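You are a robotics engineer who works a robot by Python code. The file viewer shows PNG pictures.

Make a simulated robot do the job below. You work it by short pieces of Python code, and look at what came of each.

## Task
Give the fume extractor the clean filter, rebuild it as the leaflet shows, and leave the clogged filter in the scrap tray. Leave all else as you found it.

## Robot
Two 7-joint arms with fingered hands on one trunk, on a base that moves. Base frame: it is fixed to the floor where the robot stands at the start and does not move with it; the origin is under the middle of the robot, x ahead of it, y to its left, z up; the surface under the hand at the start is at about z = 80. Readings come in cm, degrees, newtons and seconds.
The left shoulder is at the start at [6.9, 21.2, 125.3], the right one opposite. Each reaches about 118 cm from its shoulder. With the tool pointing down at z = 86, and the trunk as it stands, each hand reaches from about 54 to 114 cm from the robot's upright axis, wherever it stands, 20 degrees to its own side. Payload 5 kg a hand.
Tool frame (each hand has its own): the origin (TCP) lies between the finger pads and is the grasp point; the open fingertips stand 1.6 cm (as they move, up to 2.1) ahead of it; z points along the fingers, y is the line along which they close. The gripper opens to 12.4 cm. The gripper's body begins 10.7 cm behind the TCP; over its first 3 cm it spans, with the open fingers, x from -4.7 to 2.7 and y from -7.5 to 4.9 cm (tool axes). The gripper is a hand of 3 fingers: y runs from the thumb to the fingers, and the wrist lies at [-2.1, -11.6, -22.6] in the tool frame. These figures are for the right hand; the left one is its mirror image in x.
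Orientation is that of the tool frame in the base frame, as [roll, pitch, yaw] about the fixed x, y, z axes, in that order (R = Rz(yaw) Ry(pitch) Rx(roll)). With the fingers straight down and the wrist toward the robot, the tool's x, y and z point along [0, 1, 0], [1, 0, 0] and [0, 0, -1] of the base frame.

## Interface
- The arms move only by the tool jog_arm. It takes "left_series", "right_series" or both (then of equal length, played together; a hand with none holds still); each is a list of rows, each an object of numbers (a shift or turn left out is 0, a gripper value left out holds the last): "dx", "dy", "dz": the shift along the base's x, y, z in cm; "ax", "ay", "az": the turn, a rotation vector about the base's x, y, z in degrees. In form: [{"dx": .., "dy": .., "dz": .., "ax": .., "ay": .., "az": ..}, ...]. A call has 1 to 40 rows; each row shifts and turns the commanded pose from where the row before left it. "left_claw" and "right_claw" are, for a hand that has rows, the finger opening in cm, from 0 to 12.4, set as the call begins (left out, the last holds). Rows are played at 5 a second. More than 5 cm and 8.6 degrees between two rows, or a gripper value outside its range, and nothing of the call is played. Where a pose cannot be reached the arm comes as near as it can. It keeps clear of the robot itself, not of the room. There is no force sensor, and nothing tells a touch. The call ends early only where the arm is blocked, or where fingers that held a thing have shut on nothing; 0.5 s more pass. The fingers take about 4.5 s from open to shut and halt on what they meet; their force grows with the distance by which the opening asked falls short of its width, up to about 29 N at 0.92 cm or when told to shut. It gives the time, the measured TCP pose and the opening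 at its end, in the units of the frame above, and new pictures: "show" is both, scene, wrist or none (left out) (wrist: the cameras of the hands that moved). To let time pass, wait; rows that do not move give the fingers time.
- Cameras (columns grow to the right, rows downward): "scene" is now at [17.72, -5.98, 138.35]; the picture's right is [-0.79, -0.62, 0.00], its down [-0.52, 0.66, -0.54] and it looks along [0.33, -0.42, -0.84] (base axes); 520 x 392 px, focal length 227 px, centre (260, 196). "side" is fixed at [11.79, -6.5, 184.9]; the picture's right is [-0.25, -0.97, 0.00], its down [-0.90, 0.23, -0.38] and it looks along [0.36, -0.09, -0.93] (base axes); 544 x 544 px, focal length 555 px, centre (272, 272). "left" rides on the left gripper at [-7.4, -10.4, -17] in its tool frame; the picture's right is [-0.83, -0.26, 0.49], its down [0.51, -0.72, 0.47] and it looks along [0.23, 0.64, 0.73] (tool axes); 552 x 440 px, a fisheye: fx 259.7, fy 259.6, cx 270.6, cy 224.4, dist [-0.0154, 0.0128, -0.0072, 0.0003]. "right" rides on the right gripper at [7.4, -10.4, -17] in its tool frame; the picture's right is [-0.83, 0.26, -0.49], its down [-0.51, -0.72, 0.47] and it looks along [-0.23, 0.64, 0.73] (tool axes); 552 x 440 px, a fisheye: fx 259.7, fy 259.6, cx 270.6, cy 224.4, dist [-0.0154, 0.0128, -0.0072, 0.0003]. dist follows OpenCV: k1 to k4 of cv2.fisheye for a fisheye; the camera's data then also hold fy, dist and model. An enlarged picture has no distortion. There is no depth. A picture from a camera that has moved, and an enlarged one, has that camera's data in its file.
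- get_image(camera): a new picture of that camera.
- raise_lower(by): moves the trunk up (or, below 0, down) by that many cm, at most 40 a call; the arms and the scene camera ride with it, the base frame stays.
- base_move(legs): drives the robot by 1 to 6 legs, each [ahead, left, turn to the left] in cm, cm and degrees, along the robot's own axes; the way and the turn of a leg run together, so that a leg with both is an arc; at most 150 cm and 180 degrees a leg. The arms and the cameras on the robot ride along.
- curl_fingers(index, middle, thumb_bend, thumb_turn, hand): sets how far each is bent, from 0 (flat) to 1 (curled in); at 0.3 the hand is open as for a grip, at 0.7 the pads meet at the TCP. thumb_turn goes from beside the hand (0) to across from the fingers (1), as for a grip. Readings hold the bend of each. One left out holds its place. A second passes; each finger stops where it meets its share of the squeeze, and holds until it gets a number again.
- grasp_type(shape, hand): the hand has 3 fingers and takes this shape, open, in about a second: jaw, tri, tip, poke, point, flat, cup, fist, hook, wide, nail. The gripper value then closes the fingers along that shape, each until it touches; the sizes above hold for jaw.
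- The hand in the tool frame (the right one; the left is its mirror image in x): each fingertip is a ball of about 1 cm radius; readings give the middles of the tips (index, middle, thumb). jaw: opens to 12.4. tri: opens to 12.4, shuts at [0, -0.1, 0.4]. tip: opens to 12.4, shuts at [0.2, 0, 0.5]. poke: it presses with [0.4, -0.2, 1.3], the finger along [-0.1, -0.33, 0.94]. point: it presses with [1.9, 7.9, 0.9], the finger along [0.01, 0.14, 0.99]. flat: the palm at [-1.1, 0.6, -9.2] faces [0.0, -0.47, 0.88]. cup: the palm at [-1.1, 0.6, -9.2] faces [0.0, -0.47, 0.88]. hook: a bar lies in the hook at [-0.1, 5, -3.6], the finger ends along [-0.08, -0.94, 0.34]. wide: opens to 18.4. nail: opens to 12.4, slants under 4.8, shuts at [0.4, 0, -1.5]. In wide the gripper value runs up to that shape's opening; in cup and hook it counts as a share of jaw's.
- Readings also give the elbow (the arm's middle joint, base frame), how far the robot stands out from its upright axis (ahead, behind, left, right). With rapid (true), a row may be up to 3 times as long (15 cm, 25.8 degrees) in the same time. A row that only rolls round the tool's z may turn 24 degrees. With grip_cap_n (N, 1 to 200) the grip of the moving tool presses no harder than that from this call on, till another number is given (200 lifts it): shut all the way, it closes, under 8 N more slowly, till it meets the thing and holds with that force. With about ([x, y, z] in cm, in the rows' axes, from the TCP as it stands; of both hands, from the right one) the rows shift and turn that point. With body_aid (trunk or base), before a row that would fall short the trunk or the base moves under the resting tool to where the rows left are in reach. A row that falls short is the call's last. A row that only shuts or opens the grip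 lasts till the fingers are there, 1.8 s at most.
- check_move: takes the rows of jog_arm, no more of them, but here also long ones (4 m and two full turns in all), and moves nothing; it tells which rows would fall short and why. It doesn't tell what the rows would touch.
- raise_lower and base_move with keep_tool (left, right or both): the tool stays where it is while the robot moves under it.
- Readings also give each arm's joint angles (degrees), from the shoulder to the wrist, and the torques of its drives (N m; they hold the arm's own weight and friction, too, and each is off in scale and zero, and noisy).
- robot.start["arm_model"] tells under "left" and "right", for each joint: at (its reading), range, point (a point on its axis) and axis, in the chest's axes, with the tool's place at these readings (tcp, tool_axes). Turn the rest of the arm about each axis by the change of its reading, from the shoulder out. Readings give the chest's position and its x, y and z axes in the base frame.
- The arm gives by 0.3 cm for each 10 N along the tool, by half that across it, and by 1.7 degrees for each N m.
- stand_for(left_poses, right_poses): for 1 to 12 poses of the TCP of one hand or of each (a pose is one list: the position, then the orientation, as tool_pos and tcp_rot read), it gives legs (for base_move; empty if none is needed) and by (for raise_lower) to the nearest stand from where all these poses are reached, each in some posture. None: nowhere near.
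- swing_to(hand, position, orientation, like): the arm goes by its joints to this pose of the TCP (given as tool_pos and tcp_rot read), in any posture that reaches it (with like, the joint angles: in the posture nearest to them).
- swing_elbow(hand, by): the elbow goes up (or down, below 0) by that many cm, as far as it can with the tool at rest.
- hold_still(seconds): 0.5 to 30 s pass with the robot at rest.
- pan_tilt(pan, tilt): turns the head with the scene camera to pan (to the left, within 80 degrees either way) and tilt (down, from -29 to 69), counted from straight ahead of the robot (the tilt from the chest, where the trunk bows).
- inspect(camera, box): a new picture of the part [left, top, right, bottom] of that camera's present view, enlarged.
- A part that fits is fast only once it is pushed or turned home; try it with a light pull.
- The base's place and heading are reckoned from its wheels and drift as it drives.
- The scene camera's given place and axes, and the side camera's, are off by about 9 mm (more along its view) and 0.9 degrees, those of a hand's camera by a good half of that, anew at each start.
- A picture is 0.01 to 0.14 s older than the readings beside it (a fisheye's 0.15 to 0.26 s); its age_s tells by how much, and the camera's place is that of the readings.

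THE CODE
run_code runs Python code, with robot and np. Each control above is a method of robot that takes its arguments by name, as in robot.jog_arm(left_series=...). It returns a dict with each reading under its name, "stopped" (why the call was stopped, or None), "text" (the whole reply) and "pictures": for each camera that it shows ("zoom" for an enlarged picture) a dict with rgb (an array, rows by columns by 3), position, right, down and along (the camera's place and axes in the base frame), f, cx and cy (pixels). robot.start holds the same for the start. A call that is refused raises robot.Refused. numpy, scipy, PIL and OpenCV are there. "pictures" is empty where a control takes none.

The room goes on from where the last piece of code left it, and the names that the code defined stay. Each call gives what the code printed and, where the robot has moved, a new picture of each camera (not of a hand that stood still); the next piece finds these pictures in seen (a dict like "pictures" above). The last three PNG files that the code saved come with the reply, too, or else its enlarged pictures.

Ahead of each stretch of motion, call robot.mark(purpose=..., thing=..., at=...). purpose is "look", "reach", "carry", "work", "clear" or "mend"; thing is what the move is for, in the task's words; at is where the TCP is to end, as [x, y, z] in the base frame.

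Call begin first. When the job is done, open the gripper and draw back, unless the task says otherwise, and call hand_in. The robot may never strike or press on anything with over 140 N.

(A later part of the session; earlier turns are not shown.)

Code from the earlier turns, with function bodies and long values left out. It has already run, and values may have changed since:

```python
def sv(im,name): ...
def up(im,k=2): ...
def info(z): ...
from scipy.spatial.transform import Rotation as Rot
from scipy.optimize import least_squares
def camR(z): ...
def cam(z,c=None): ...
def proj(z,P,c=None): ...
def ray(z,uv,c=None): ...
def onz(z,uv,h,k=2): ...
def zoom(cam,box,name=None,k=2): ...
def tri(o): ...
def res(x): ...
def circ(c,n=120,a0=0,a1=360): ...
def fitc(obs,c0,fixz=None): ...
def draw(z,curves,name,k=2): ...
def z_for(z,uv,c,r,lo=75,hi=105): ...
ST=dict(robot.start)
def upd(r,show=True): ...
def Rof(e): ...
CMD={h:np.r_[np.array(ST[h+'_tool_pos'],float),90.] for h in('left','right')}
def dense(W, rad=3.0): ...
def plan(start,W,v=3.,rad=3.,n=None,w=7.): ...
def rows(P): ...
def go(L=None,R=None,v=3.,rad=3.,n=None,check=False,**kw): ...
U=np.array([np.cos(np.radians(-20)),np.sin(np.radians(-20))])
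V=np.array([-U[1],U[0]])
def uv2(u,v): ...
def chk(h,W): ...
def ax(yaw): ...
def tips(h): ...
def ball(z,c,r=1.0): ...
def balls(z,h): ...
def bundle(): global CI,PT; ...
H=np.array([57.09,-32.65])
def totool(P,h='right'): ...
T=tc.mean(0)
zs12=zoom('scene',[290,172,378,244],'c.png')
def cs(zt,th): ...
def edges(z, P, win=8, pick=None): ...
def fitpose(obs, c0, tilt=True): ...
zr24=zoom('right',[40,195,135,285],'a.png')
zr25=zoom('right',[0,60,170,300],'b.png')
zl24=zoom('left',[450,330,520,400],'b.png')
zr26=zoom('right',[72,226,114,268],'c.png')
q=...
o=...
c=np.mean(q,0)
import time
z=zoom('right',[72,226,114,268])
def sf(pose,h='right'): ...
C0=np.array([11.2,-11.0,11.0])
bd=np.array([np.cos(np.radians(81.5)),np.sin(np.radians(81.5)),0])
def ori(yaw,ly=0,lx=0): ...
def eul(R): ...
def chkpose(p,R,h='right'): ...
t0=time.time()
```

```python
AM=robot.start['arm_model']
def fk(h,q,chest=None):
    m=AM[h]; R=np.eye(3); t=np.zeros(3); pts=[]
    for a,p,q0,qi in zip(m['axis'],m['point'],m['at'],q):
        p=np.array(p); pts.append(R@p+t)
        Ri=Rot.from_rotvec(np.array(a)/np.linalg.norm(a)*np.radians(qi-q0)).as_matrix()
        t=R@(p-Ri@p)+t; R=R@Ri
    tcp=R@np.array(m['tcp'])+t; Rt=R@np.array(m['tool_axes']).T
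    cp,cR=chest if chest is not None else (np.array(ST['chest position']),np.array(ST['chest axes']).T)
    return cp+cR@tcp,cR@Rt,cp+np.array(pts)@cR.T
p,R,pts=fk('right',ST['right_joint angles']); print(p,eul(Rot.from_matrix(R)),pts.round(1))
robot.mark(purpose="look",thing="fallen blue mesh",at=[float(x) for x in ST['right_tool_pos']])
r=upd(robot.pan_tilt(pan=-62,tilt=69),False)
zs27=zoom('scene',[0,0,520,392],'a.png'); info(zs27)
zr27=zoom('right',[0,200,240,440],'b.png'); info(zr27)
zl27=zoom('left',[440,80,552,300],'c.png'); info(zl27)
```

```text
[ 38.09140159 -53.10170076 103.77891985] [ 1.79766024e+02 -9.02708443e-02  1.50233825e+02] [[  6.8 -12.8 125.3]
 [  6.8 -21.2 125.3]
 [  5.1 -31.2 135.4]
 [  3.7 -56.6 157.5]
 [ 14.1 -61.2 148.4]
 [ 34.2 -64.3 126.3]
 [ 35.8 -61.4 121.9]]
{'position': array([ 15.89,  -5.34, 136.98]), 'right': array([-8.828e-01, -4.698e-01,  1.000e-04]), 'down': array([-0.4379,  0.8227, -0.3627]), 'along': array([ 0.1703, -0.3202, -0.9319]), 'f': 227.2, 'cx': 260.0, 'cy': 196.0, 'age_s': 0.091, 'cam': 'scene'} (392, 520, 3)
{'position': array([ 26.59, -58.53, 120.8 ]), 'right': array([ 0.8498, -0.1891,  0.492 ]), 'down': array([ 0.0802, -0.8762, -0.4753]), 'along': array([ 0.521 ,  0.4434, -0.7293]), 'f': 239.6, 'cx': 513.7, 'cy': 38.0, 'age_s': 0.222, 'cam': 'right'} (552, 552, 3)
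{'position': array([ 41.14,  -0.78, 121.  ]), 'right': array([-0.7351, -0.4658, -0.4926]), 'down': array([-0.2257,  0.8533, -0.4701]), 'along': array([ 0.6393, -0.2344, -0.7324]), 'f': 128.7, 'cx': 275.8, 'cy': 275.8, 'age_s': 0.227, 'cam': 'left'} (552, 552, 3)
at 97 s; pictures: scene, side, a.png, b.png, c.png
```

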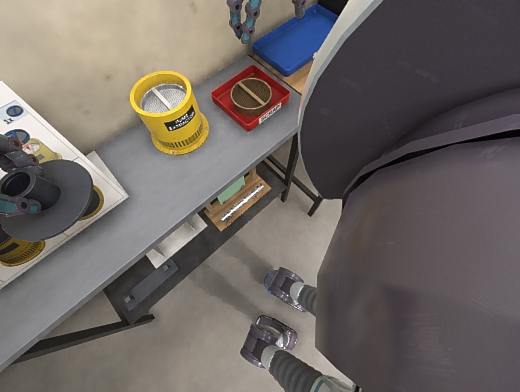

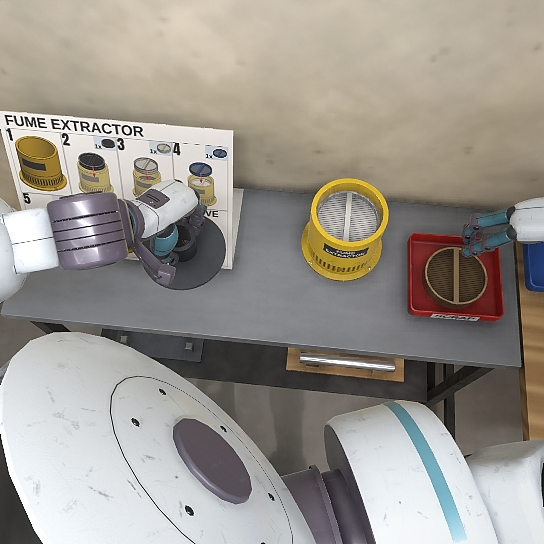

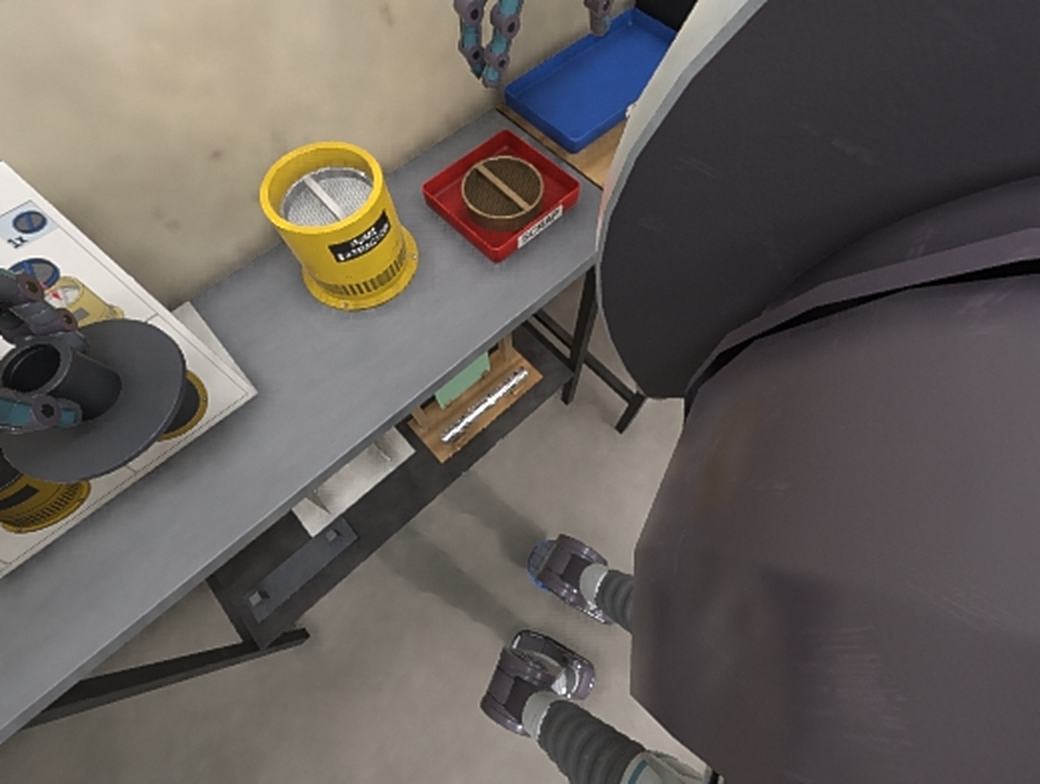

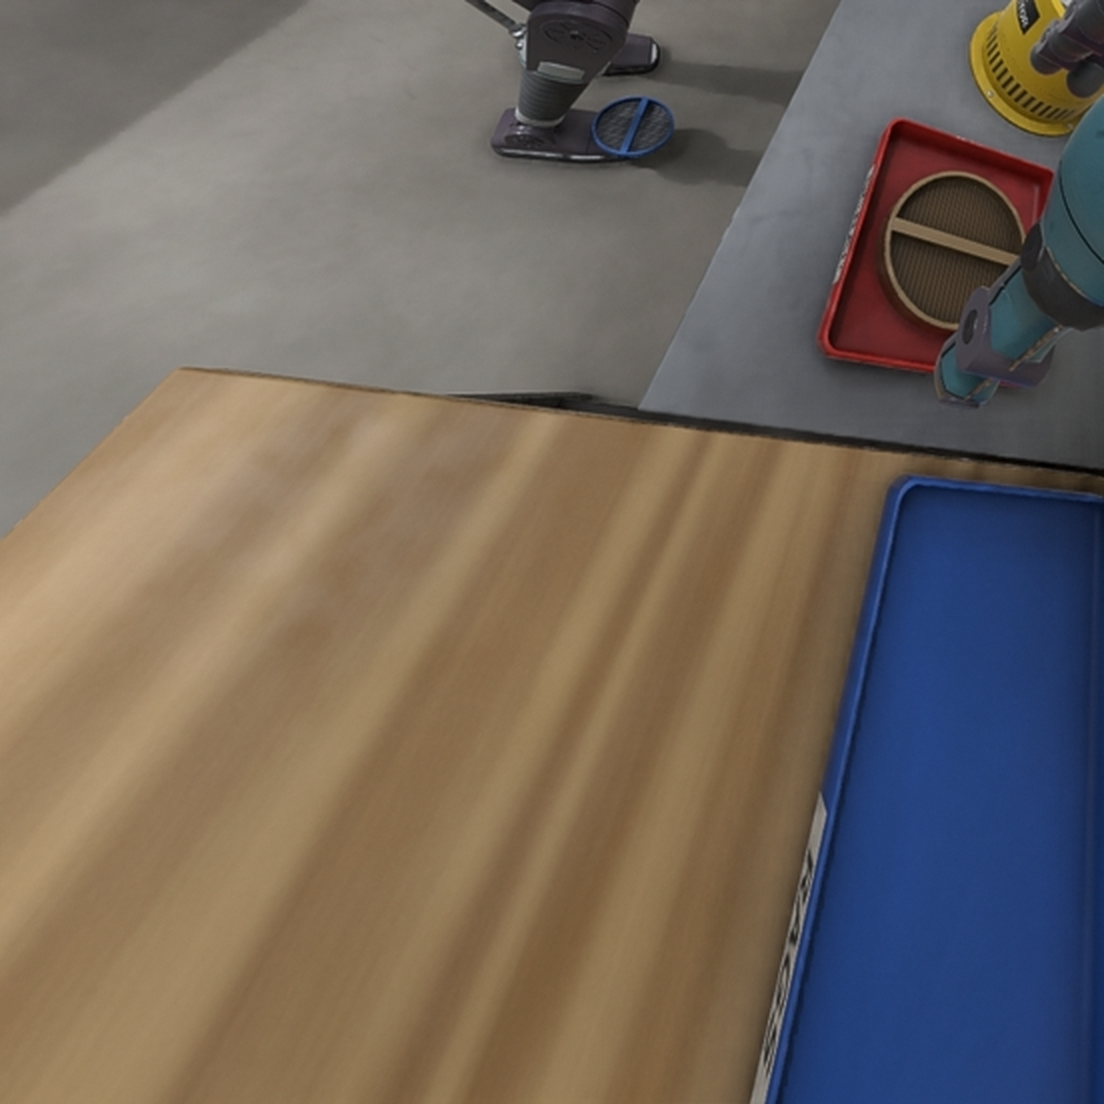

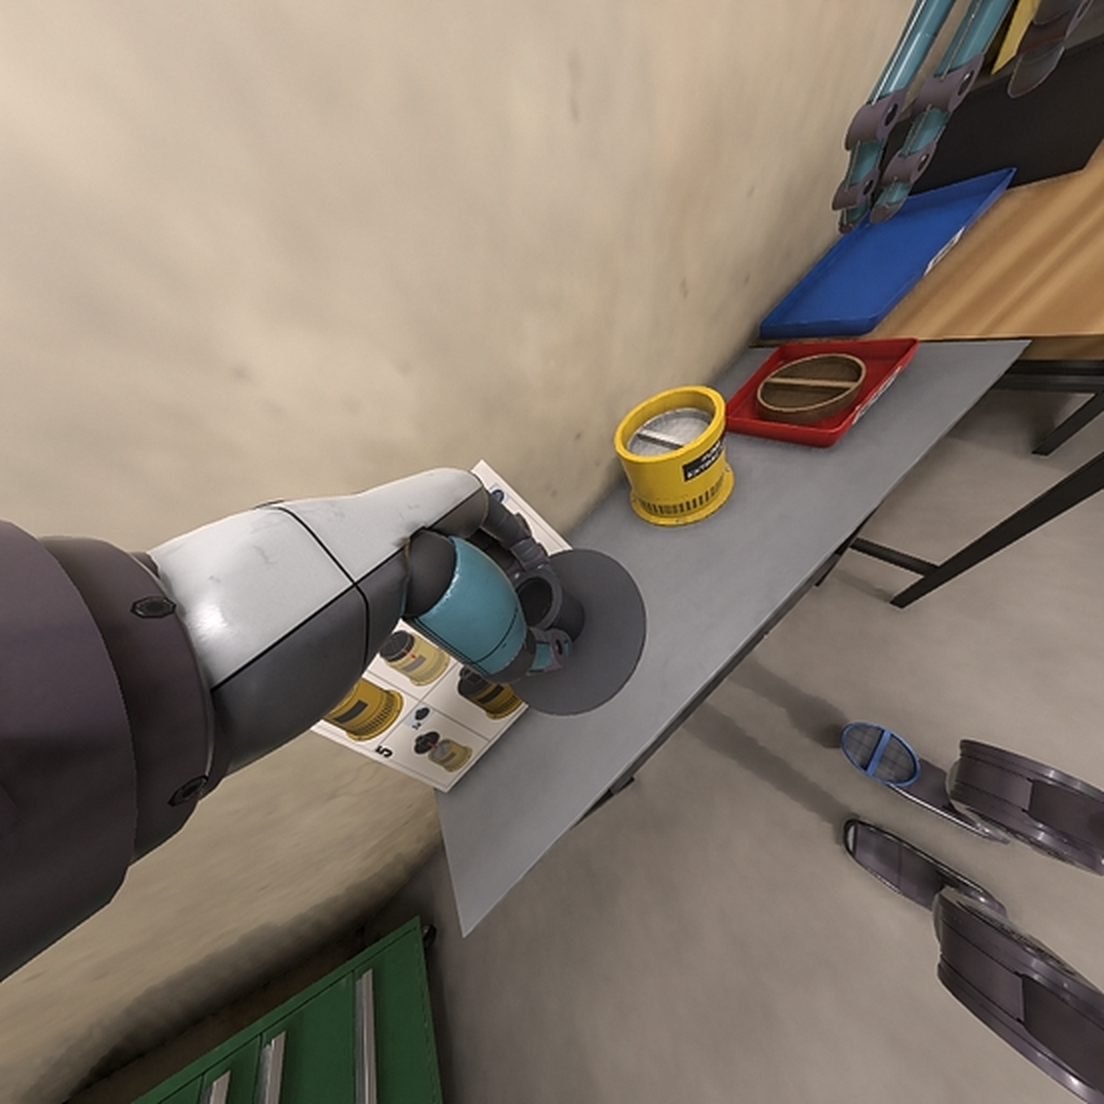

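```python
for hz in (80,83):
    for uv in [(181,369),(0,541),(640,421),(1100,480)]:
        p=onz(zr27,uv,hz); print(hz,'wood',round(p[:2]@U,1),round(p[:2]@V,1))
p=tri([(zr27,903,479),(zs12,945,245)]); print('blue tray corner',p[:2]@U,p[:2]@V,p[2])
for n,o in dict(woodleg=[(zs27,622,431),(zl27,897,605)],benchleg=[(zs27,567,402),(zl27,820,584)]).items():
    p=tri(o); print(n,p[:2]@U,p[:2]@V,p[2], [ (round(onz(z,(u,v),0)[:2]@U,1),round(onz(z,(u,v),0)[:2]@V,1)) for z,u,v in o])
def jac(h,q,chest=None):
    p,R,_=fk(h,q,chest); J=np.zeros((6,7))
    for i in range(7):
        qq=np.array(q,float); qq[i]+=0.01; p2,R2,_=fk(h,qq,chest); J[:3,i]=(p2-p)/0.01; J[3:,i]=Rot.from_matrix(R2@R.T).as_rotvec(degrees=True)/0.01
    return p,R,J
def ik(h,q,p,R,chest=None,it=4):
    q=np.array(q,float)
    for _ in range(it):
        p0,R0,J=jac(h,q,chest); e=np.r_[p-p0,Rot.from_matrix(R.as_matrix()@R0.T).as_rotvec(degrees=True)]
        q+=np.linalg.lstsq(J,e,rcond=1e-4)[0]
        if np.abs(e).max()<0.02: break
    return q
def follow(h,q,P,chest=None):
    out=[]
    for w in P: q=ik(h,q,w[:3],Rof([180,0,w[3]]),chest); out.append(q)
    return np.array(out)
print(follow('right',[-1.4,137.3,-4.5,118.0,5.1,28.6,79.5],plan([*H,100.2,160],[[*T,100.2,160],[*T,83.45,160]],2.8,8))[-1].round(1),'real [7.2,114.8,-31.5,110.8,-9.8,33.3,63.0]')
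print(follow('right',[28.2,146.2,-38.6,133.4,26.4,-0.3,104.3],plan([48.2,-50.1,107.7,90],[[*H,103,157],[*H,97.5,160]],2.8,4))[-1].round(1),'real [-4.6,135.9,-3.6,118.1,5.0,26.2,77.8]')
```

```text
80 wood 24.8 -47.8
80 wood 24.7 -53.4
80 wood 43.0 -47.6
80 wood 75.9 -47.8
83 wood 26.4 -47.6
83 wood 26.2 -52.9
83 wood 43.2 -47.5
83 wood 73.6 -47.7
blue tray corner 58.10392379997489 -48.75916747947369 83.5102804907956
woodleg 26.980537075933043 -51.42415097508523 -3.543588956186285 [(np.float64(26.7), np.float64(-50.1)), (np.float64(27.4), np.float64(-49.6))]
benchleg 44.12927081412568 -42.91901471028591 4.293544884677862 [(np.float64(45.0), np.float64(-44.4)), (np.float64(44.3), np.float64(-45.0))]
[  6.7 115.1 -31.1 110.7  -9.4  33.3  62.5] real [7.2,114.8,-31.5,110.8,-9.8,33.3,63.0]
[ -4.5 135.6  -3.2 117.7   3.6  26.7  79. ] real [-4.6,135.9,-3.6,118.1,5.0,26.2,77.8]
at 97 s; pictures: none, as the robot has not moved
```

```python
BOX=[((42.4,80),(-47,56),(0,80)),((24.7,80),(-160,-47.5),(0,81)),((49,69),(-43.5,-24),(80,84)),((57,72.5),(-18.6,-3.7),(80,94.5)),((56,80),(-75,-47.5),(80,84)),((76,120),(-200,200),(0,250))]
def bdist(P):
    Q=np.c_[P[:,:2]@U,P[:,:2]@V,P[:,2]]; out=[]
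    for b in BOX:
        b=np.array(b); d=np.maximum(b[:,0]-Q,Q-b[:,1]); out.append(np.linalg.norm(np.maximum(d,0),axis=1)+np.minimum(d.max(1),0))
    return np.min(out,0)
def seg(a,b,n): return np.array(a)+np.outer(np.linspace(0,1,n),np.array(b)-np.array(a))
def spheres(q,chest=None,h='right',load=None):
    p,R,J=fk(h,q,chest); t=lambda v:p+R@np.array(v,float)
    S={'upper':(seg(J[1],J[3],7),[10,9,8,7,7,7,7.5]),'fore':(seg(J[3],J[5],8),[7.5,6,6,7,7.5,7.5,6,5.5]),'hand':(seg(J[6],t([-1,2,-10]),4),[5,4.5,4.5,4.5]),'fing':(np.array([t([-.5,4.5,-4]),t([0,-4,-5]),t([0,0,-1])]),[3.2,3,3]),'cam':(np.array([t([7.9,-11,-18])]),[2.5])}
    if load is not None: S['load']=(np.array([t([load[0]+6.1*np.cos(a),load[1]+6.1*np.sin(a),1]) for a in np.linspace(0,6.28,12)]),[1]*12)
    return S
def clear(q,chest=None,load=None): return {k:round(float((bdist(P)-np.array(r)).min()),1) for k,(P,r) in spheres(q,chest,load=load).items()}
def report(Q,chest=None,step=3,load=None):
    for q in list(Q[::step])+[Q[-1]]:
        p,R,J=fk('right',q,chest); print(p.round(0),'q',q.round(0),'elb',J[3].round(0),clear(q,chest,load))
q0=np.array(ST['right_joint angles'])
P=plan(CMD['right'],[[16,-32,98,170],[16,-27,60,200],[20,-22,36,230]],3,8)
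report(follow('right',q0,P))
```

```text
[ 38. -53. 104.] q [ 36. 136. -51. 122.  -0.  43.  68.] elb [  4. -56. 158.] {'upper': 43.2, 'fore': 16.4, 'hand': 16.2, 'fing': 16.4, 'cam': 29.2}
[ 37. -52. 104.] q [ 36. 136. -52. 123.  -1.  42.  68.] elb [  3. -56. 158.] {'upper': 43.2, 'fore': 17.4, 'hand': 17.3, 'fing': 16.0, 'cam': 30.2}
[ 35. -50. 103.] q [ 38. 138. -54. 128.  -2.  41.  66.] elb [  2. -56. 158.] {'upper': 43.2, 'fore': 20.3, 'hand': 19.9, 'fing': 15.3, 'cam': 33.1}
[ 30. -46. 102.] q [ 40. 139. -57. 136.  -4.  38.  62.] elb [  0. -55. 159.] {'upper': 43.2, 'fore': 25.1, 'hand': 19.8, 'fing': 16.1, 'cam': 35.8}
[ 24. -40. 100.] q [ 42. 142. -63. 146.  -8.  33.  57.] elb [ -2. -53. 160.] {'upper': 43.2, 'fore': 31.6, 'hand': 22.2, 'fing': 18.4, 'cam': 35.3}
[ 18. -34.  97.] q [ 41. 141. -68. 154. -14.  25.  52.] elb [ -1. -54. 159.] {'upper': 43.2, 'fore': 34.1, 'hand': 25.9, 'fing': 20.0, 'cam': 33.4}
[ 16. -31.  90.] q [ 25. 127. -65. 155. -23.  10.  50.] elb [  9. -61. 152.] {'upper': 39.5, 'fore': 28.2, 'hand': 21.2, 'fing': 17.0, 'cam': 26.8}
[ 16. -30.  81.] q [ -3. 117. -45. 149. -30.   1.  50.] elb [ 19. -65. 141.] {'upper': 28.9, 'fore': 20.5, 'hand': 15.9, 'fing': 13.8, 'cam': 19.3}
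[ 16. -29.  72.] q [-37. 116. -16. 141. -31.  -4.  48.] elb [ 26. -65. 131.] {'upper': 21.8, 'fore': 12.5, 'hand': 10.7, 'fing': 12.6, 'cam': 13.3}
[ 16. -27.  64.] q [-63. 120.   6. 131. -32.  -5.  46.] elb [ 31. -62. 122.] {'upper': 17.7, 'fore': 5.6, 'hand': 6.3, 'fing': 12.5, 'cam': 11.2}
[ 17. -26.  55.] q [-79. 129.  18. 120. -33.  -3.  45.] elb [ 36. -58. 114.] {'upper': 15.0, 'fore': -0.1, 'hand': 5.2, 'fing': 11.8, 'cam': 12.7}
[ 18. -24.  47.] q [-88. 139.  23. 107. -34.   2.  44.] elb [ 39. -52. 107.] {'upper': 13.6, 'fore': -6.5, 'hand': 3.9, 'fing': 10.7, 'cam': 9.7}
[ 19. -23.  41.] q [-94. 145.  27.  97. -35.   7.  43.] elb [ 40. -47. 103.] {'upper': 7.4, 'fore': -7.3, 'hand': 3.1, 'fing': 9.9, 'cam': 7.6}
[ 20. -22.  37.] q [-97. 149.  28.  91. -36.  10.  41.] elb [ 40. -45. 100.] {'upper': 4.2, 'fore': -9.3, 'hand': 2.7, 'fing': 9.5, 'cam': 6.3}
[ 20. -22.  36.] q [-98. 150.  29.  88. -36.  11.  41.] elb [ 40. -44.  99.] {'upper': 3.4, 'fore': -9.2, 'hand': 2.6, 'fing': 9.3, 'cam': 5.9}
[ 20. -22.  36.] q [-98. 150.  29.  88. -36.  11.  41.] elb [ 40. -44.  99.] {'upper': 3.4, 'fore': -9.2, 'hand': 2.6, 'fing': 9.3, 'cam': 5.9}
at 97 s; pictures: none, as the robot has not moved
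```

```python
def ok(p,R):
    s=sf([*p,*eul(R)]); return s
for zz in (5,11.2):
    for x in (27,24,22,20,18,16,14):
        print('front',zz,x,ok([x,-11,zz],ori(265)))
for zz in (5,11.2):
    for y in (-30,-27,-25,-23,-20,-17,-15):
        print('side',zz,y,ok([10,y,zz],ori(185)))
for x in (24,20,17): print('mid',x,ok([x,0,5],ori(270)))
```

```text
front 5 27 legs: [[-7.5, 0.0, 0.0]] by: -40.0
front 5 24 legs: [[-7.5, 7.5, 0.0]] by: -30.0
front 5 22 legs: [[0.0, 15.0, 0.0]] by: -30.0
front 5 20 legs: [[-7.5, 15.0, 0.0]] by: -30.0
front 5 18 legs: [[-7.5, 15.0, 0.0]] by: -30.0
front 5 16 legs: [[-15.0, 7.5, 0.0]] by: -30.0
front 5 14 legs: [[-15.0, 15.0, 0.0]] by: -30.0
front 11.2 27 legs: [] by: -30.0
front 11.2 24 legs: [] by: -30.0
front 11.2 22 legs: [] by: -30.0
front 11.2 20 legs: [] by: -30.0
front 11.2 18 legs: [] by: -20.0
front 11.2 16 legs: [[0.0, 7.5, 0.0]] by: -20.0
front 11.2 14 legs: [[0.0, 7.5, 0.0]] by: -20.0
side 5 -30 legs: [[-7.5, 0.0, 0.0]] by: -30.0
side 5 -27 legs: [[0.0, 7.5, 0.0]] by: -30.0
side 5 -25 legs: [[-7.5, 7.5, 0.0]] by: -30.0
side 5 -23 legs: [[-7.5, 7.5, 0.0]] by: -30.0
side 5 -20 legs: [[0.0, 15.0, 0.0]] by: -30.0
side 5 -17 legs: [[-7.5, 15.0, 0.0]] by: -30.0
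side 5 -15 legs: [[-7.5, 15.0, 0.0]] by: -30.0
side 11.2 -30 legs: [] by: -30.0
side 11.2 -27 legs: [] by: -20.0
side 11.2 -25 legs: [] by: -20.0
side 11.2 -23 legs: [] by: -20.0
side 11.2 -20 legs: [] by: -20.0
side 11.2 -17 legs: [[-7.5, 0.0, 0.0]] by: -20.0
side 11.2 -15 legs: [[-7.5, 0.0, 0.0]] by: -20.0
mid 24 legs: [[-15.0, 0.0, 0.0]] by: -40.0
mid 20 legs: [[-15.0, 7.5, 0.0]] by: -40.0
mid 17 legs: [[-15.0, 15.0, 0.0]] by: -30.0
at 99 s; pictures: scene, side
```

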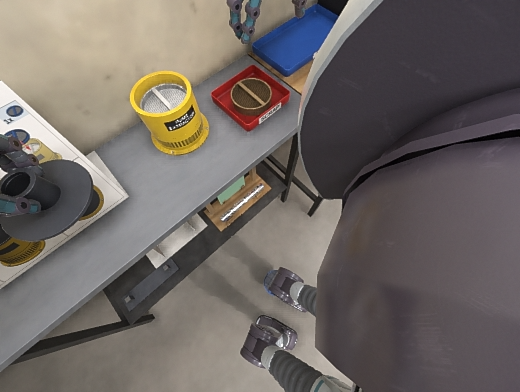

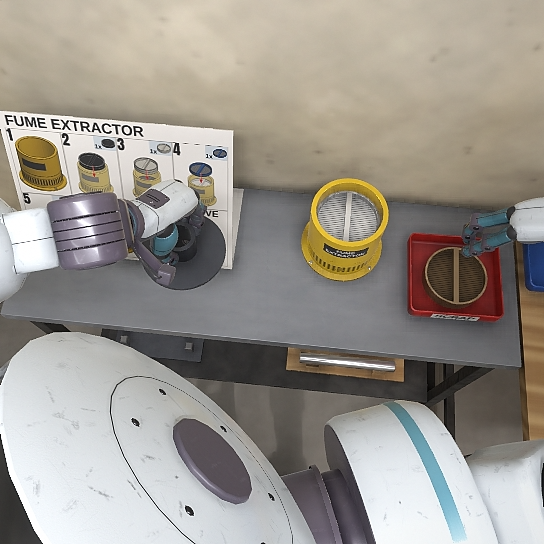

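```python
RNG=np.array(AM['right']['range'])
rng=np.random.default_rng(0)
def iks(p,R,chest=None,n=60,seed=None,sp=25):
    out=[]
    for i in range(n):
        q=rng.uniform(RNG[:,0],RNG[:,1]) if seed is None else np.clip(np.array(seed)+rng.normal(0,sp,7),RNG[:,0]+1,RNG[:,1]-1)
        def f(q):
            p0,R0,_=fk('right',q,chest); return np.r_[p0-p,0.5*Rot.from_matrix(R.as_matrix()@R0.T).as_rotvec(degrees=True)]
        s=least_squares(f,q,bounds=(RNG[:,0],RNG[:,1]),max_nfev=40)
        if s.cost<0.01: out.append(s.x)
    return out
S=iks(np.array([18,-22,38.]),ori(225),n=50)
S.sort(key=lambda q:(q[5]>0,q[2]))
for q in S: print(q.round(0),fk('right',q)[2][3].round(0),clear(q))
```

```text
[  59.   49. -112.   93.   88.  -30. -103.] [ 24. -55.  96.] {'upper': 6.6, 'fore': -3.7, 'hand': 4.6, 'fing': 11.3, 'cam': 8.8}
[  46.   51.  -93.   93.   81.  -40. -104.] [ 18. -56.  94.] {'upper': 5.7, 'fore': -1.0, 'hand': 4.6, 'fing': 11.3, 'cam': 8.8}
[ 78. -23. 144.  93. -68. -60. 131.] [41. -5. 96.] {'upper': 8.2, 'fore': -2.7, 'hand': 4.6, 'fing': 11.3, 'cam': 8.8}
[ 80. -20. 147.  93. -69. -57. 130.] [42. -6. 96.] {'upper': 8.6, 'fore': -3.6, 'hand': 4.6, 'fing': 11.3, 'cam': 8.8}
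[  80.   36. -146.   93.  -59.   10.   62.] [ 37. -48.  99.] {'upper': 7.9, 'fore': -7.5, 'hand': 4.6, 'fing': 11.3, 'cam': 8.8}
[  63.   47. -118.   93.  -89.   27.   77.] [ 26. -54.  97.] {'upper': 6.4, 'fore': -4.5, 'hand': 4.6, 'fing': 11.3, 'cam': 8.8}
[  62.   48. -116.   93.  -90.   28.   77.] [ 26. -55.  96.] {'upper': 6.4, 'fore': -4.2, 'hand': 4.6, 'fing': 11.3, 'cam': 8.8}
[  56.   49. -108.   93.  -94.   33.   77.] [ 23. -55.  96.] {'upper': 7.0, 'fore': -3.0, 'hand': 4.6, 'fing': 11.3, 'cam': 8.8}
[  54.   50. -105.   93.  -95.   34.   77.] [ 22. -55.  95.] {'upper': 7.1, 'fore': -2.5, 'hand': 4.6, 'fing': 11.3, 'cam': 8.8}
[ 46.  51. -93.  93. -99.  40.  76.] [ 18. -56.  94.] {'upper': 5.7, 'fore': -1.0, 'hand': 4.6, 'fing': 11.3, 'cam': 8.8}
[  14.   42.  -45.   93. -116.   64.   66.] [  1. -51.  88.] {'upper': 1.8, 'fore': 0.3, 'hand': 4.6, 'fing': 11.3, 'cam': 8.8}
[  11.   39.  -39.   93. -118.   68.   64.] [ -1. -50.  87.] {'upper': 3.1, 'fore': 1.1, 'hand': 4.6, 'fing': 11.3, 'cam': 8.8}
[   1.   -6.   15.   93. -162.  101.   27.] [-10. -17.  81.] {'upper': 31.5, 'fore': 1.1, 'hand': 4.6, 'fing': 11.3, 'cam': 8.8}
[ 79. -22. 145.  93. 112.  59. -49.] [41. -5. 96.] {'upper': 8.4, 'fore': -3.1, 'hand': 4.6, 'fing': 11.3, 'cam': 8.8}
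[ 80. -20. 147.  93. 111.  57. -50.] [42. -6. 96.] {'upper': 8.6, 'fore': -3.6, 'hand': 4.6, 'fing': 11.3, 'cam': 8.8}
[ 80. -20. 147.  93. 111.  57. -50.] [42. -6. 96.] {'upper': 8.6, 'fore': -3.6, 'hand': 4.6, 'fing': 11.3, 'cam': 8.8}
at 99 s; pictures: none, as the robot has not moved
```

```python
for uv in [(0,1100),(0,700),(130,330),(648,618),(725,632)]: print(uv,onz(zr25,uv,0).round(0))
for uv in [(0,0),(0,500)]: print(uv,onz(zr27,uv,0).round(0))
g=robot.get_image(camera='right'); sv(up(g['pictures']['right']['rgb']),'a.png')
```

```text
(0, 1100) [-48. -35.   0.]
(0, 700) [-76.  37.   0.]
(130, 330) [-113.  181.    0.]
(648, 618) [ 22. 134.   0.]
(725, 632) [ 53. 145.   0.]
(0, 0) [-66.  11.   0.]
(0, 500) [-40. -55.   0.]
at 101 s; pictures: a.png
```

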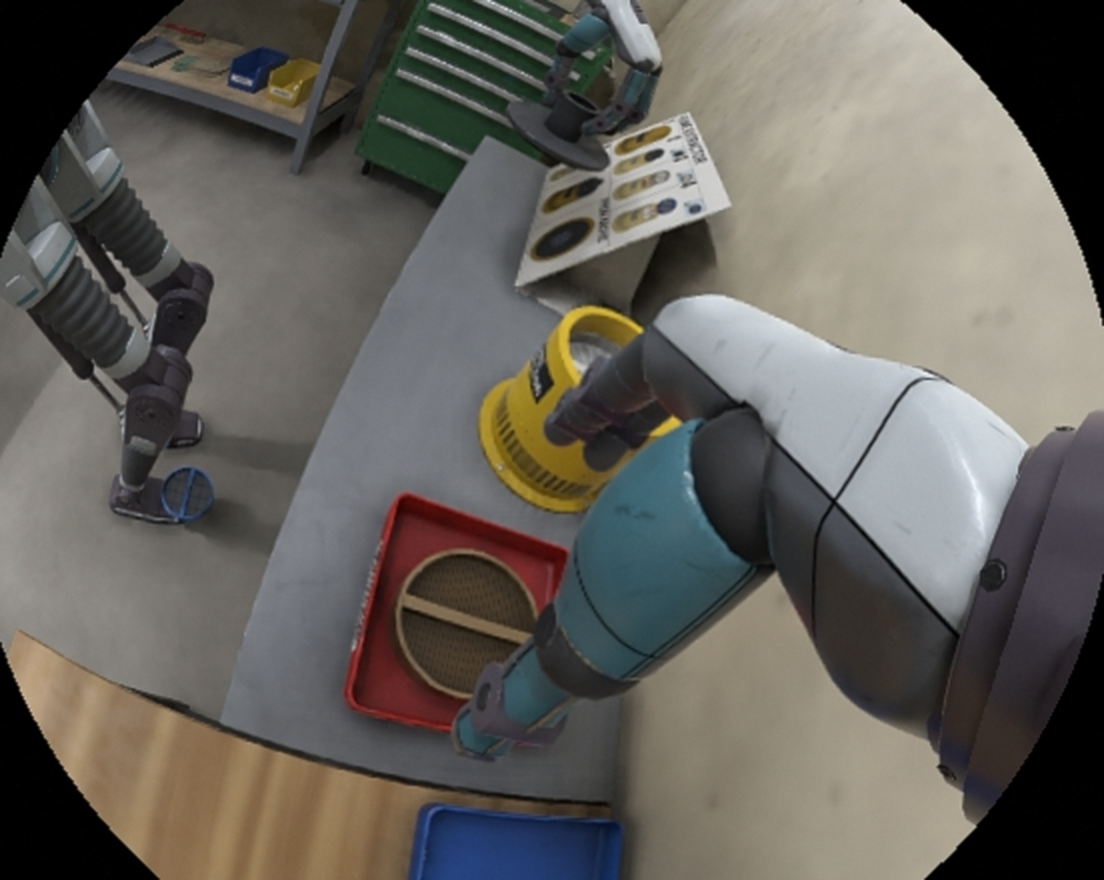

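```python
B=np.array([-30,20,0.])
ch=(np.array(ST['chest position'])+B,np.array(ST['chest axes']).T)
qa=ik('right',[40,48,-85,90,-100,45,76],np.array([22,-24,38.])+B,ori(228),ch,it=10)
Q=seg(q0,qa,13)
for q in Q:
    p,R,J=fk('right',q,ch); print((p-B).round(0),eul(Rot.from_matrix(R)).round(0),'q',q.round(0),'elb',(J[3]-B).round(0),min(clear(q,ch).values()))
print('jog along the same hand path')
Pj=np.array([np.r_[fk('right',q,ch)[0],150+78*t] for q,t in zip(Q,np.linspace(0,1,13))])
report(follow('right',q0,plan(Pj[0],Pj[1:],3,3),ch),ch)
```

```text
[ 38. -53. 104.] [180.  -0. 150.] q [ 36. 136. -51. 122.  -0.  43.  68.] elb [  4. -57. 157.] 28.1
[ 37. -55.  98.] [180.  -1. 154.] q [ 36. 129. -54. 119.  -8.  43.  68.] elb [  4. -60. 153.] 22.9
[ 35. -55.  92.] [-180.   -3.  159.] q [ 37. 121. -56. 117. -16.  44.  68.] elb [  5. -64. 148.] 18.6
[ 34. -55.  86.] [-180.   -4.  164.] q [ 37. 114. -59. 114. -25.  44.  68.] elb [  5. -66. 142.] 14.5
[ 32. -55.  80.] [-180.   -5.  169.] q [ 38. 107. -62. 111. -33.  45.  68.] elb [  6. -68. 137.] 12.8
[ 30. -53.  73.] [180.  -6. 175.] q [ 39. 100. -65. 109. -41.  45.  68.] elb [  7. -69. 131.] 10.6
[ 29. -51.  67.] [ 180.   -7. -179.] q [ 39.  93. -67. 106. -49.  45.  68.] elb [  8. -69. 125.] 8.3
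[ 27. -48.  61.] [ 179.   -7. -172.] q [ 40.  86. -70. 103. -57.  46.  68.] elb [ 10. -69. 119.] 9.2
[ 26. -44.  56.] [ 179.   -7. -165.] q [ 41.  79. -73. 101. -65.  46.  69.] elb [ 11. -67. 113.] 11.5
[ 25. -40.  50.] [ 178.   -6. -157.] q [ 41.  72. -76.  98. -73.  47.  69.] elb [ 12. -65. 108.] 13.9
[ 23. -35.  46.] [ 178.   -5. -149.] q [ 42.  64. -79.  96. -81.  47.  69.] elb [ 14. -63. 103.] 17.0
[ 23. -30.  42.] [ 179.   -3. -141.] q [ 43.  57. -81.  93. -89.  48.  69.] elb [ 16. -60.  98.] 20.2
[ 22. -24.  38.] [-180.    0. -132.] q [ 43.  50. -84.  90. -97.  48.  69.] elb [ 17. -56.  94.] 21.8
jog along the same hand path
[  8. -33. 104.] q [ 35. 136. -51. 122.  -0.  43.  68.] elb [-26. -36. 158.] {'upper': 64.6, 'fore': 40.8, 'hand': 34.6, 'fing': 28.1, 'cam': 42.2}
[  8. -34. 102.] q [ 35. 134. -51. 121.  -1.  43.  67.] elb [-26. -37. 157.] {'upper': 64.6, 'fore': 39.3, 'hand': 33.3, 'fing': 26.7, 'cam': 40.7}
[  7. -35.  98.] q [ 33. 130. -53. 119.  -5.  43.  62.] elb [-25. -40. 154.] {'upper': 64.5, 'fore': 35.0, 'hand': 29.3, 'fing': 23.0, 'cam': 36.4}
[  5. -35.  91.] q [ 30. 123. -54. 117. -11.  43.  56.] elb [-23. -43. 149.] {'upper': 63.2, 'fore': 27.9, 'hand': 23.4, 'fing': 17.7, 'cam': 29.7}
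[  3. -35.  83.] q [ 24. 114. -53. 113. -18.  41.  51.] elb [-20. -46. 142.] {'upper': 59.3, 'fore': 19.7, 'hand': 17.2, 'fing': 13.3, 'cam': 22.5}
[  1. -33.  74.] q [ 16. 105. -48. 111. -29.  40.  50.] elb [-19. -48. 135.] {'upper': 52.5, 'fore': 12.7, 'hand': 11.7, 'fing': 14.0, 'cam': 17.3}
[ -1. -30.  66.] q [  9.  95. -41. 108. -47.  41.  56.] elb [-20. -49. 126.] {'upper': 44.8, 'fore': 9.2, 'hand': 11.2, 'fing': 17.4, 'cam': 15.5}
[ -3. -26.  59.] q [ 10.  81. -39. 105. -68.  47.  63.] elb [-23. -48. 116.] {'upper': 38.2, 'fore': 11.8, 'hand': 15.6, 'fing': 21.9, 'cam': 17.6}
[ -5. -21.  52.] q [ 15.  70. -43. 101. -83.  52.  65.] elb [-24. -45. 107.] {'upper': 33.5, 'fore': 14.9, 'hand': 21.5, 'fing': 27.4, 'cam': 21.0}
[ -7. -15.  46.] q [ 19.  60. -48.  97. -94.  56.  65.] elb [-24. -41.  99.] {'upper': 30.2, 'fore': 20.0, 'hand': 28.5, 'fing': 33.8, 'cam': 25.8}
[-7. -9. 41.] q [  23.   52.  -53.   94. -102.   59.   65.] elb [-23. -37.  94.] {'upper': 28.7, 'fore': 24.5, 'hand': 33.0, 'fing': 39.8, 'cam': 30.7}
[-8. -5. 39.] q [  24.   47.  -56.   91. -107.   61.   65.] elb [-22. -34.  91.] {'upper': 28.4, 'fore': 27.0, 'hand': 34.6, 'fing': 41.3, 'cam': 34.2}
[-8. -4. 38.] q [  25.   46.  -57.   90. -108.   62.   65.] elb [-22. -33.  90.] {'upper': 28.4, 'fore': 28.0, 'hand': 35.1, 'fing': 41.8, 'cam': 35.3}
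[-8. -4. 38.] q [  25.   46.  -57.   90. -108.   62.   65.] elb [-22. -33.  90.] {'upper': 28.4, 'fore': 28.0, 'hand': 35.1, 'fing': 41.8, 'cam': 35.3}
at 101 s; pictures: none, as the robot has not moved
```

```python
robot.mark(purpose="mend",thing="fallen blue mesh",at=[float(x) for x in np.array(ST['right_tool_pos'])+B])
r=upd(robot.base_move(legs=[[-30,20,0]])); print(r['text'][:200])
zr28=zoom('right',[40,195,135,285],'a.png')
```

```text
t 104.4 stopped None
  left [24.38, 18.86, 104.01] [-179.9, 0.0, 50.3] w 3.64 tips [[-0.85, 2.74, 0.5], [1.58, 2.78, 0.46], [0.07, -3.09, 0.4]] 
    q [121.1, 43.6, -93.5, 135.3, -118.5, 65.8, -121.0] tau [40.05, -1.9, 15.06, 1.71, -0.32, -0.56, 0.55] elbow [14.21, 72.12, 128.08]
  right [8.99, -32.84, 103.86] [179.8, 0.0, 150.5] w 11.75 tips [[0.92, 7.05, 0.39], [-1.61, 7.14, 0.54], [0.03, -7.21, 0.28]] 
    q [35.5, 135.7, -50.8, 121.8, -0.3, 42.8, 68.2] tau [9.93, 30.02, 12.81, -4.43, 0.98, 0.68, 0.17] elbow [-25.4, -36.39, 157.59]
  chest [-24.31, 20.11, 126.2] base [-29.05, 20.0, 0.5]
time: 104.4
left_tool_pos: [24.38, 18.86, 104.01]
left_tcp_rot: [-179.9, 0.0, 50.3]
left_width: 3.64
left_shape: jaw
left_bend: [0.58, 0.58, 0.58, 1.0]
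left_fingertips: [[-0.85, 2.74, 0.5], [1.58, 2.7
at 104 s; pictures: scene, right, left, side, a.png
```

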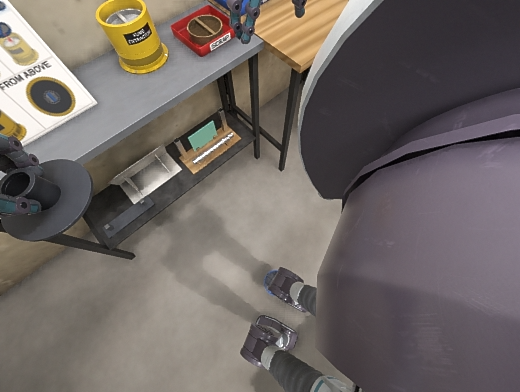

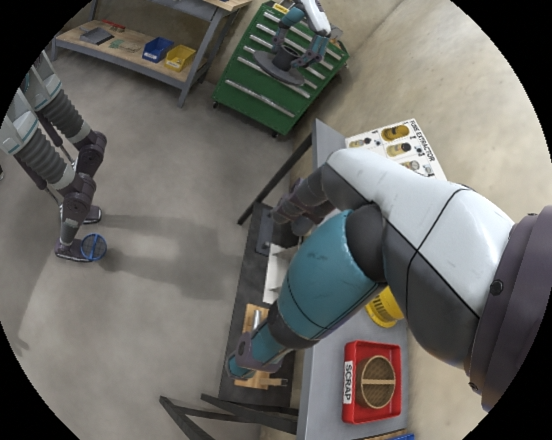

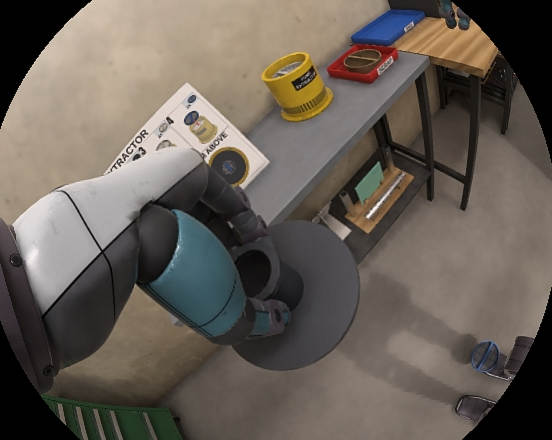

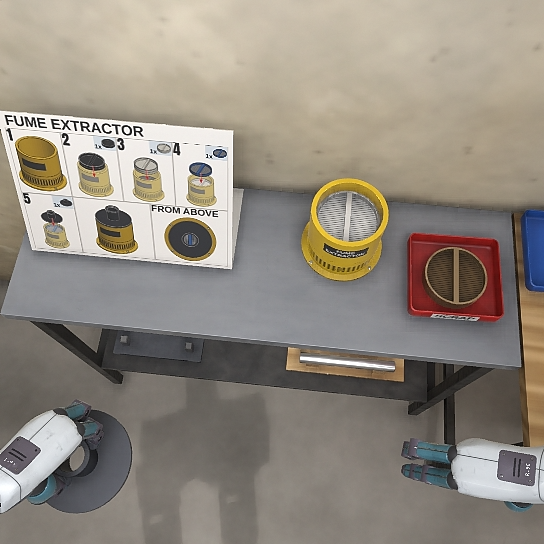

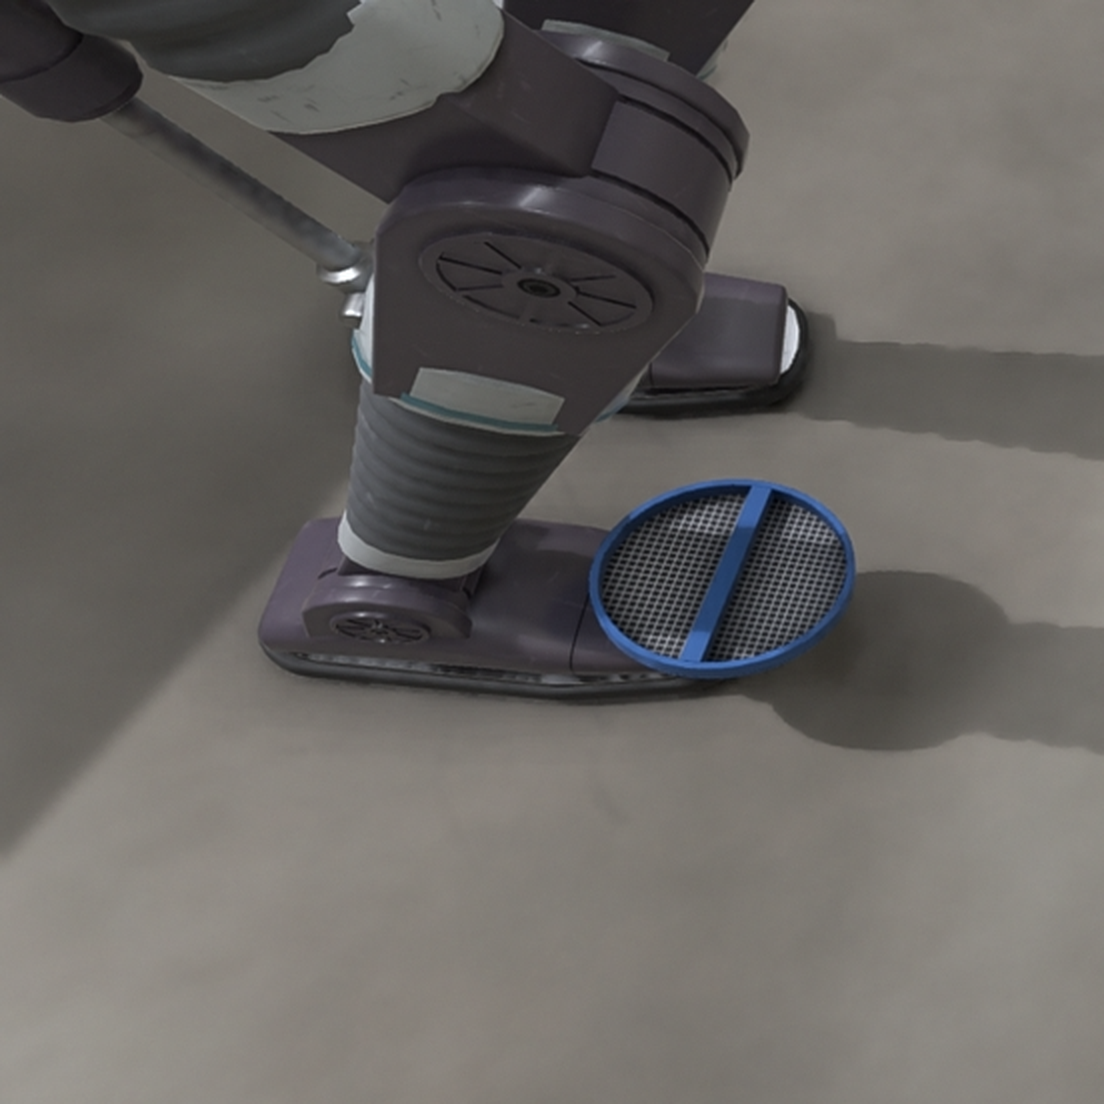

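```python
BASE0=np.array([-0.03,-0.1,0.1]); 
def ride(p,b0,b1):
    a=np.radians(b1[2]-b0[2]); Rz=np.array([[np.cos(a),-np.sin(a)],[np.sin(a),np.cos(a)]]); p=np.array(p,float).copy(); p[:2]=Rz@(p[:2]-b0[:2])+b1[:2]
    if len(p)>3: p[3]+=b1[2]-b0[2]
    return p
BASE1=np.array(ST['robot x, y, heading'])
for h in CMD: CMD[h]=ride(CMD[h],BASE0,BASE1)
print(CMD)
rel=lambda p: ride(p,BASE0,BASE1)
C1=rel(C0)
WD=[rel(w) for w in [[31,-53,78,178],[26,-44,55,200],[23,-25,40,225]]]
P=plan(CMD['right'],WD,3.5,10)
report(follow('right',ST['right_joint angles'],P),step=4)
txt=robot.check_move(right_series=rows(P))['text']; print(len(P),txt)
if 'every row' in txt:
    robot.mark(purpose="mend",thing="fallen blue mesh",at=[float(x) for x in rel([15.4,-15.2,11.2])])
    r=go(R=WD,v=3.5,rad=10,right_claw=2.4)
```

```text
{'left': array([ 24.72690792,  19.00715364, 104.        ,  50.4       ]), 'right': array([  9.43869551, -32.87030352, 104.        , 150.4       ])}
[  9. -33. 104.] q [ 35. 136. -50. 122.  -0.  43.  69.] elb [-25. -36. 158.] {'upper': 64.4, 'fore': 41.0, 'hand': 35.1, 'fing': 28.5, 'cam': 42.1}
[  8. -33. 101.] q [ 34. 132. -51. 121.  -3.  42.  65.] elb [-24. -38. 156.] {'upper': 64.4, 'fore': 37.5, 'hand': 32.2, 'fing': 25.9, 'cam': 38.8}
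[  6. -33.  90.] q [ 28. 122. -53. 119. -11.  40.  57.] elb [-21. -43. 149.] {'upper': 62.7, 'fore': 27.4, 'hand': 24.2, 'fing': 18.8, 'cam': 29.3}
[  2. -32.  77.] q [ 17. 109. -49. 114. -25.  37.  51.] elb [-18. -47. 138.] {'upper': 54.9, 'fore': 15.9, 'hand': 14.7, 'fing': 15.1, 'cam': 19.4}
[ -1. -28.  65.] q [  4.  91. -34. 109. -54.  40.  61.] elb [-20. -49. 123.] {'upper': 42.5, 'fore': 10.7, 'hand': 13.4, 'fing': 19.7, 'cam': 16.3}
[ -3. -21.  53.] q [ 11.  70. -37. 103. -82.  53.  68.] elb [-24. -45. 107.] {'upper': 33.7, 'fore': 14.4, 'hand': 21.1, 'fing': 26.9, 'cam': 20.5}
[ -5. -11.  45.] q [ 19.  56. -46.  98. -99.  60.  68.] elb [-23. -39.  96.] {'upper': 29.1, 'fore': 21.9, 'hand': 30.0, 'fing': 36.8, 'cam': 28.2}
[-6. -5. 41.] q [  23.   48.  -51.   93. -107.   63.   67.] elb [-22. -35.  91.] {'upper': 28.3, 'fore': 26.2, 'hand': 32.5, 'fing': 39.3, 'cam': 33.4}
[-6. -5. 40.] q [  23.   47.  -52.   93. -108.   63.   66.] elb [-22. -34.  91.] {'upper': 28.3, 'fore': 26.8, 'hand': 32.9, 'fing': 39.6, 'cam': 34.0}
31 every row is in reach
right fingertips at the last pose, as now bent (base frame): [[-11.9, -0.4, 39.4], [-10.2, 1.5, 39.3], [-1.0, -9.8, 39.5]]
t 112.9 stopped None
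  left [24.46, 18.78, 103.99] [-179.8, 0.0, 50.3] w 3.73 tips [[-0.85, 2.74, 0.5], [1.47, 2.83, 0.51], [-0.12, -3.11, 0.41]] 
    q [121.0, 43.6, -93.6, 135.3, -118.6, 65.8, -121.0] tau [40.45, -1.61, 16.0, 2.1, -0.23, -0.58, 0.45] elbow [14.21, 72.12, 128.08]
  right [-6.1, -4.63, 39.67] [179.6, 0.1, -134.7] w 2.38 tips [[0.74, 2.19, 0.5], [-1.55, 2.2, 0.48], [0.1, -2.32, 0.37]] 
    q [24.5, 47.7, -54.8, 92.0, -106.0, 61.4, 66.3] tau [9.62, 18.76, 8.93, 8.99, 1.09, 0.73, 0.23] elbow [-21.07, -34.33, 91.21]
  chest [-24.22, 20.18, 126.3] base [-29.05, 20.0, 0.5]
at 113 s; pictures: scene, right, side
```

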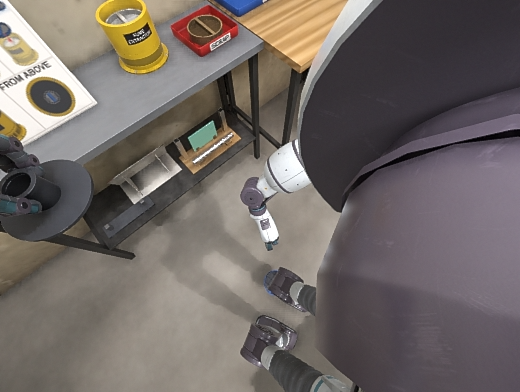

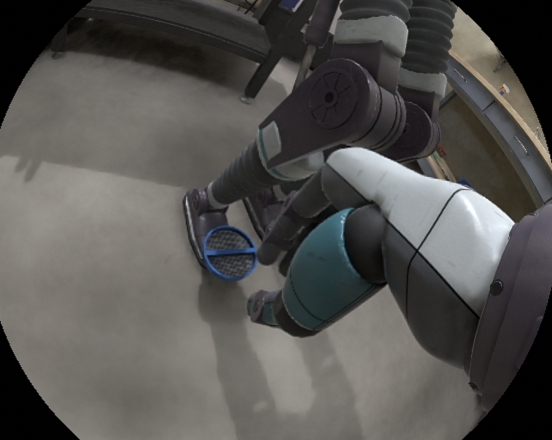

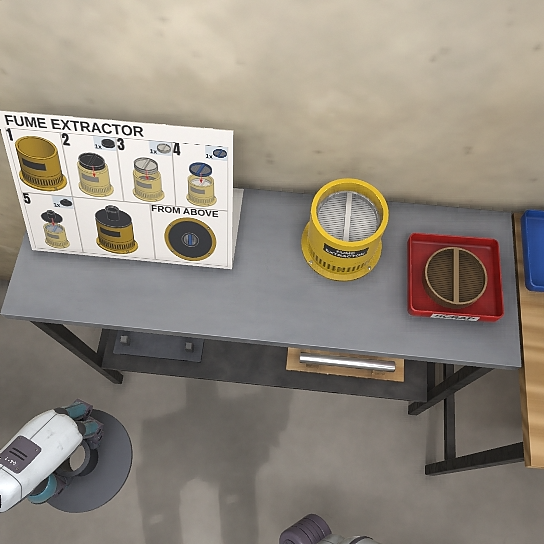

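```python
for off in (0,-2.8):
    for yaw in (262,245):
        for ly,lx in ((0,0),(0,10),(-12,10)):
            R=ori(yaw,ly,lx); p=rel(C0+off*bd+[0,0,.2])
            print(off,yaw,ly,lx,'wrist',(C0+off*bd+R.apply([-2.1,-11.6,-22.6])).round(0),sf([*p,*eul(R)]))
for lx in (-10,-20):
    R=ori(262,0,lx); print(lx,(C0+R.apply([-2.1,-11.6,-22.6])).round(0),sf([*rel(C0+[0,0,.2]),*eul(R)]),sf([*rel(C0-2.8*bd+[0,0,.2]),*eul(R)]))
for a in (-8.5,-30,-45,-60):
    p=np.array([11.2,-11])+5.95*np.array([np.cos(np.radians(a)),np.sin(np.radians(a))])
    print('rim',a,sf([*rel([*p,11.2]),180,0,a+270]))
zr29=zoom('right',[190,215,270,290],'a.png')
```

```text
0 262 0 0 wrist [ 23. -11.  34.] legs: [[0.0, 7.5, 0.0]] by: -20.0
0 262 0 10 wrist [ 19. -10.  35.] legs: [[-7.5, 15.0, 0.0]] by: -20.0
0 262 -12 10 wrist [ 18. -15.  35.] legs: [[0.0, 15.0, 0.0]] by: -20.0
0 245 0 0 wrist [ 23. -14.  34.] legs: [[0.0, 7.5, 0.0]] by: -20.0
0 245 0 10 wrist [ 19. -12.  35.] legs: [[-7.5, 15.0, 0.0]] by: -20.0
0 245 -12 10 wrist [ 17. -17.  35.] legs: [[0.0, 15.0, 0.0]] by: -20.0
-2.8 262 0 0 wrist [ 23. -13.  34.] legs: [[0.0, 7.5, 0.0]] by: -20.0
-2.8 262 0 10 wrist [ 19. -13.  35.] legs: [[0.0, 15.0, 0.0]] by: -20.0
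-2.8 262 -12 10 wrist [ 18. -18.  35.] legs: [[-7.5, 7.5, 0.0]] by: -20.0
-2.8 245 0 0 wrist [ 22. -17.  34.] legs: [[0.0, 7.5, 0.0]] by: -20.0
-2.8 245 0 10 wrist [ 18. -15.  35.] legs: [[0.0, 15.0, 0.0]] by: -20.0
-2.8 245 -12 10 wrist [ 16. -20.  35.] legs: [[-7.5, 7.5, 0.0]] by: -20.0
-10 [ 27. -11.  31.] legs: [[-7.5, 7.5, 0.0]] by: -30.0 legs: [[-7.5, 7.5, 0.0]] by: -30.0
-20 [ 30. -12.  28.] legs: [[-7.5, 7.5, 0.0]] by: -30.0 legs: [[-7.5, 7.5, 0.0]] by: -30.0
rim -8.5 legs: [] by: -30.0
rim -30 legs: [] by: -20.0
rim -45 legs: [] by: -20.0
rim -60 legs: [] by: -20.0
at 113 s; pictures: scene, side, a.png
```

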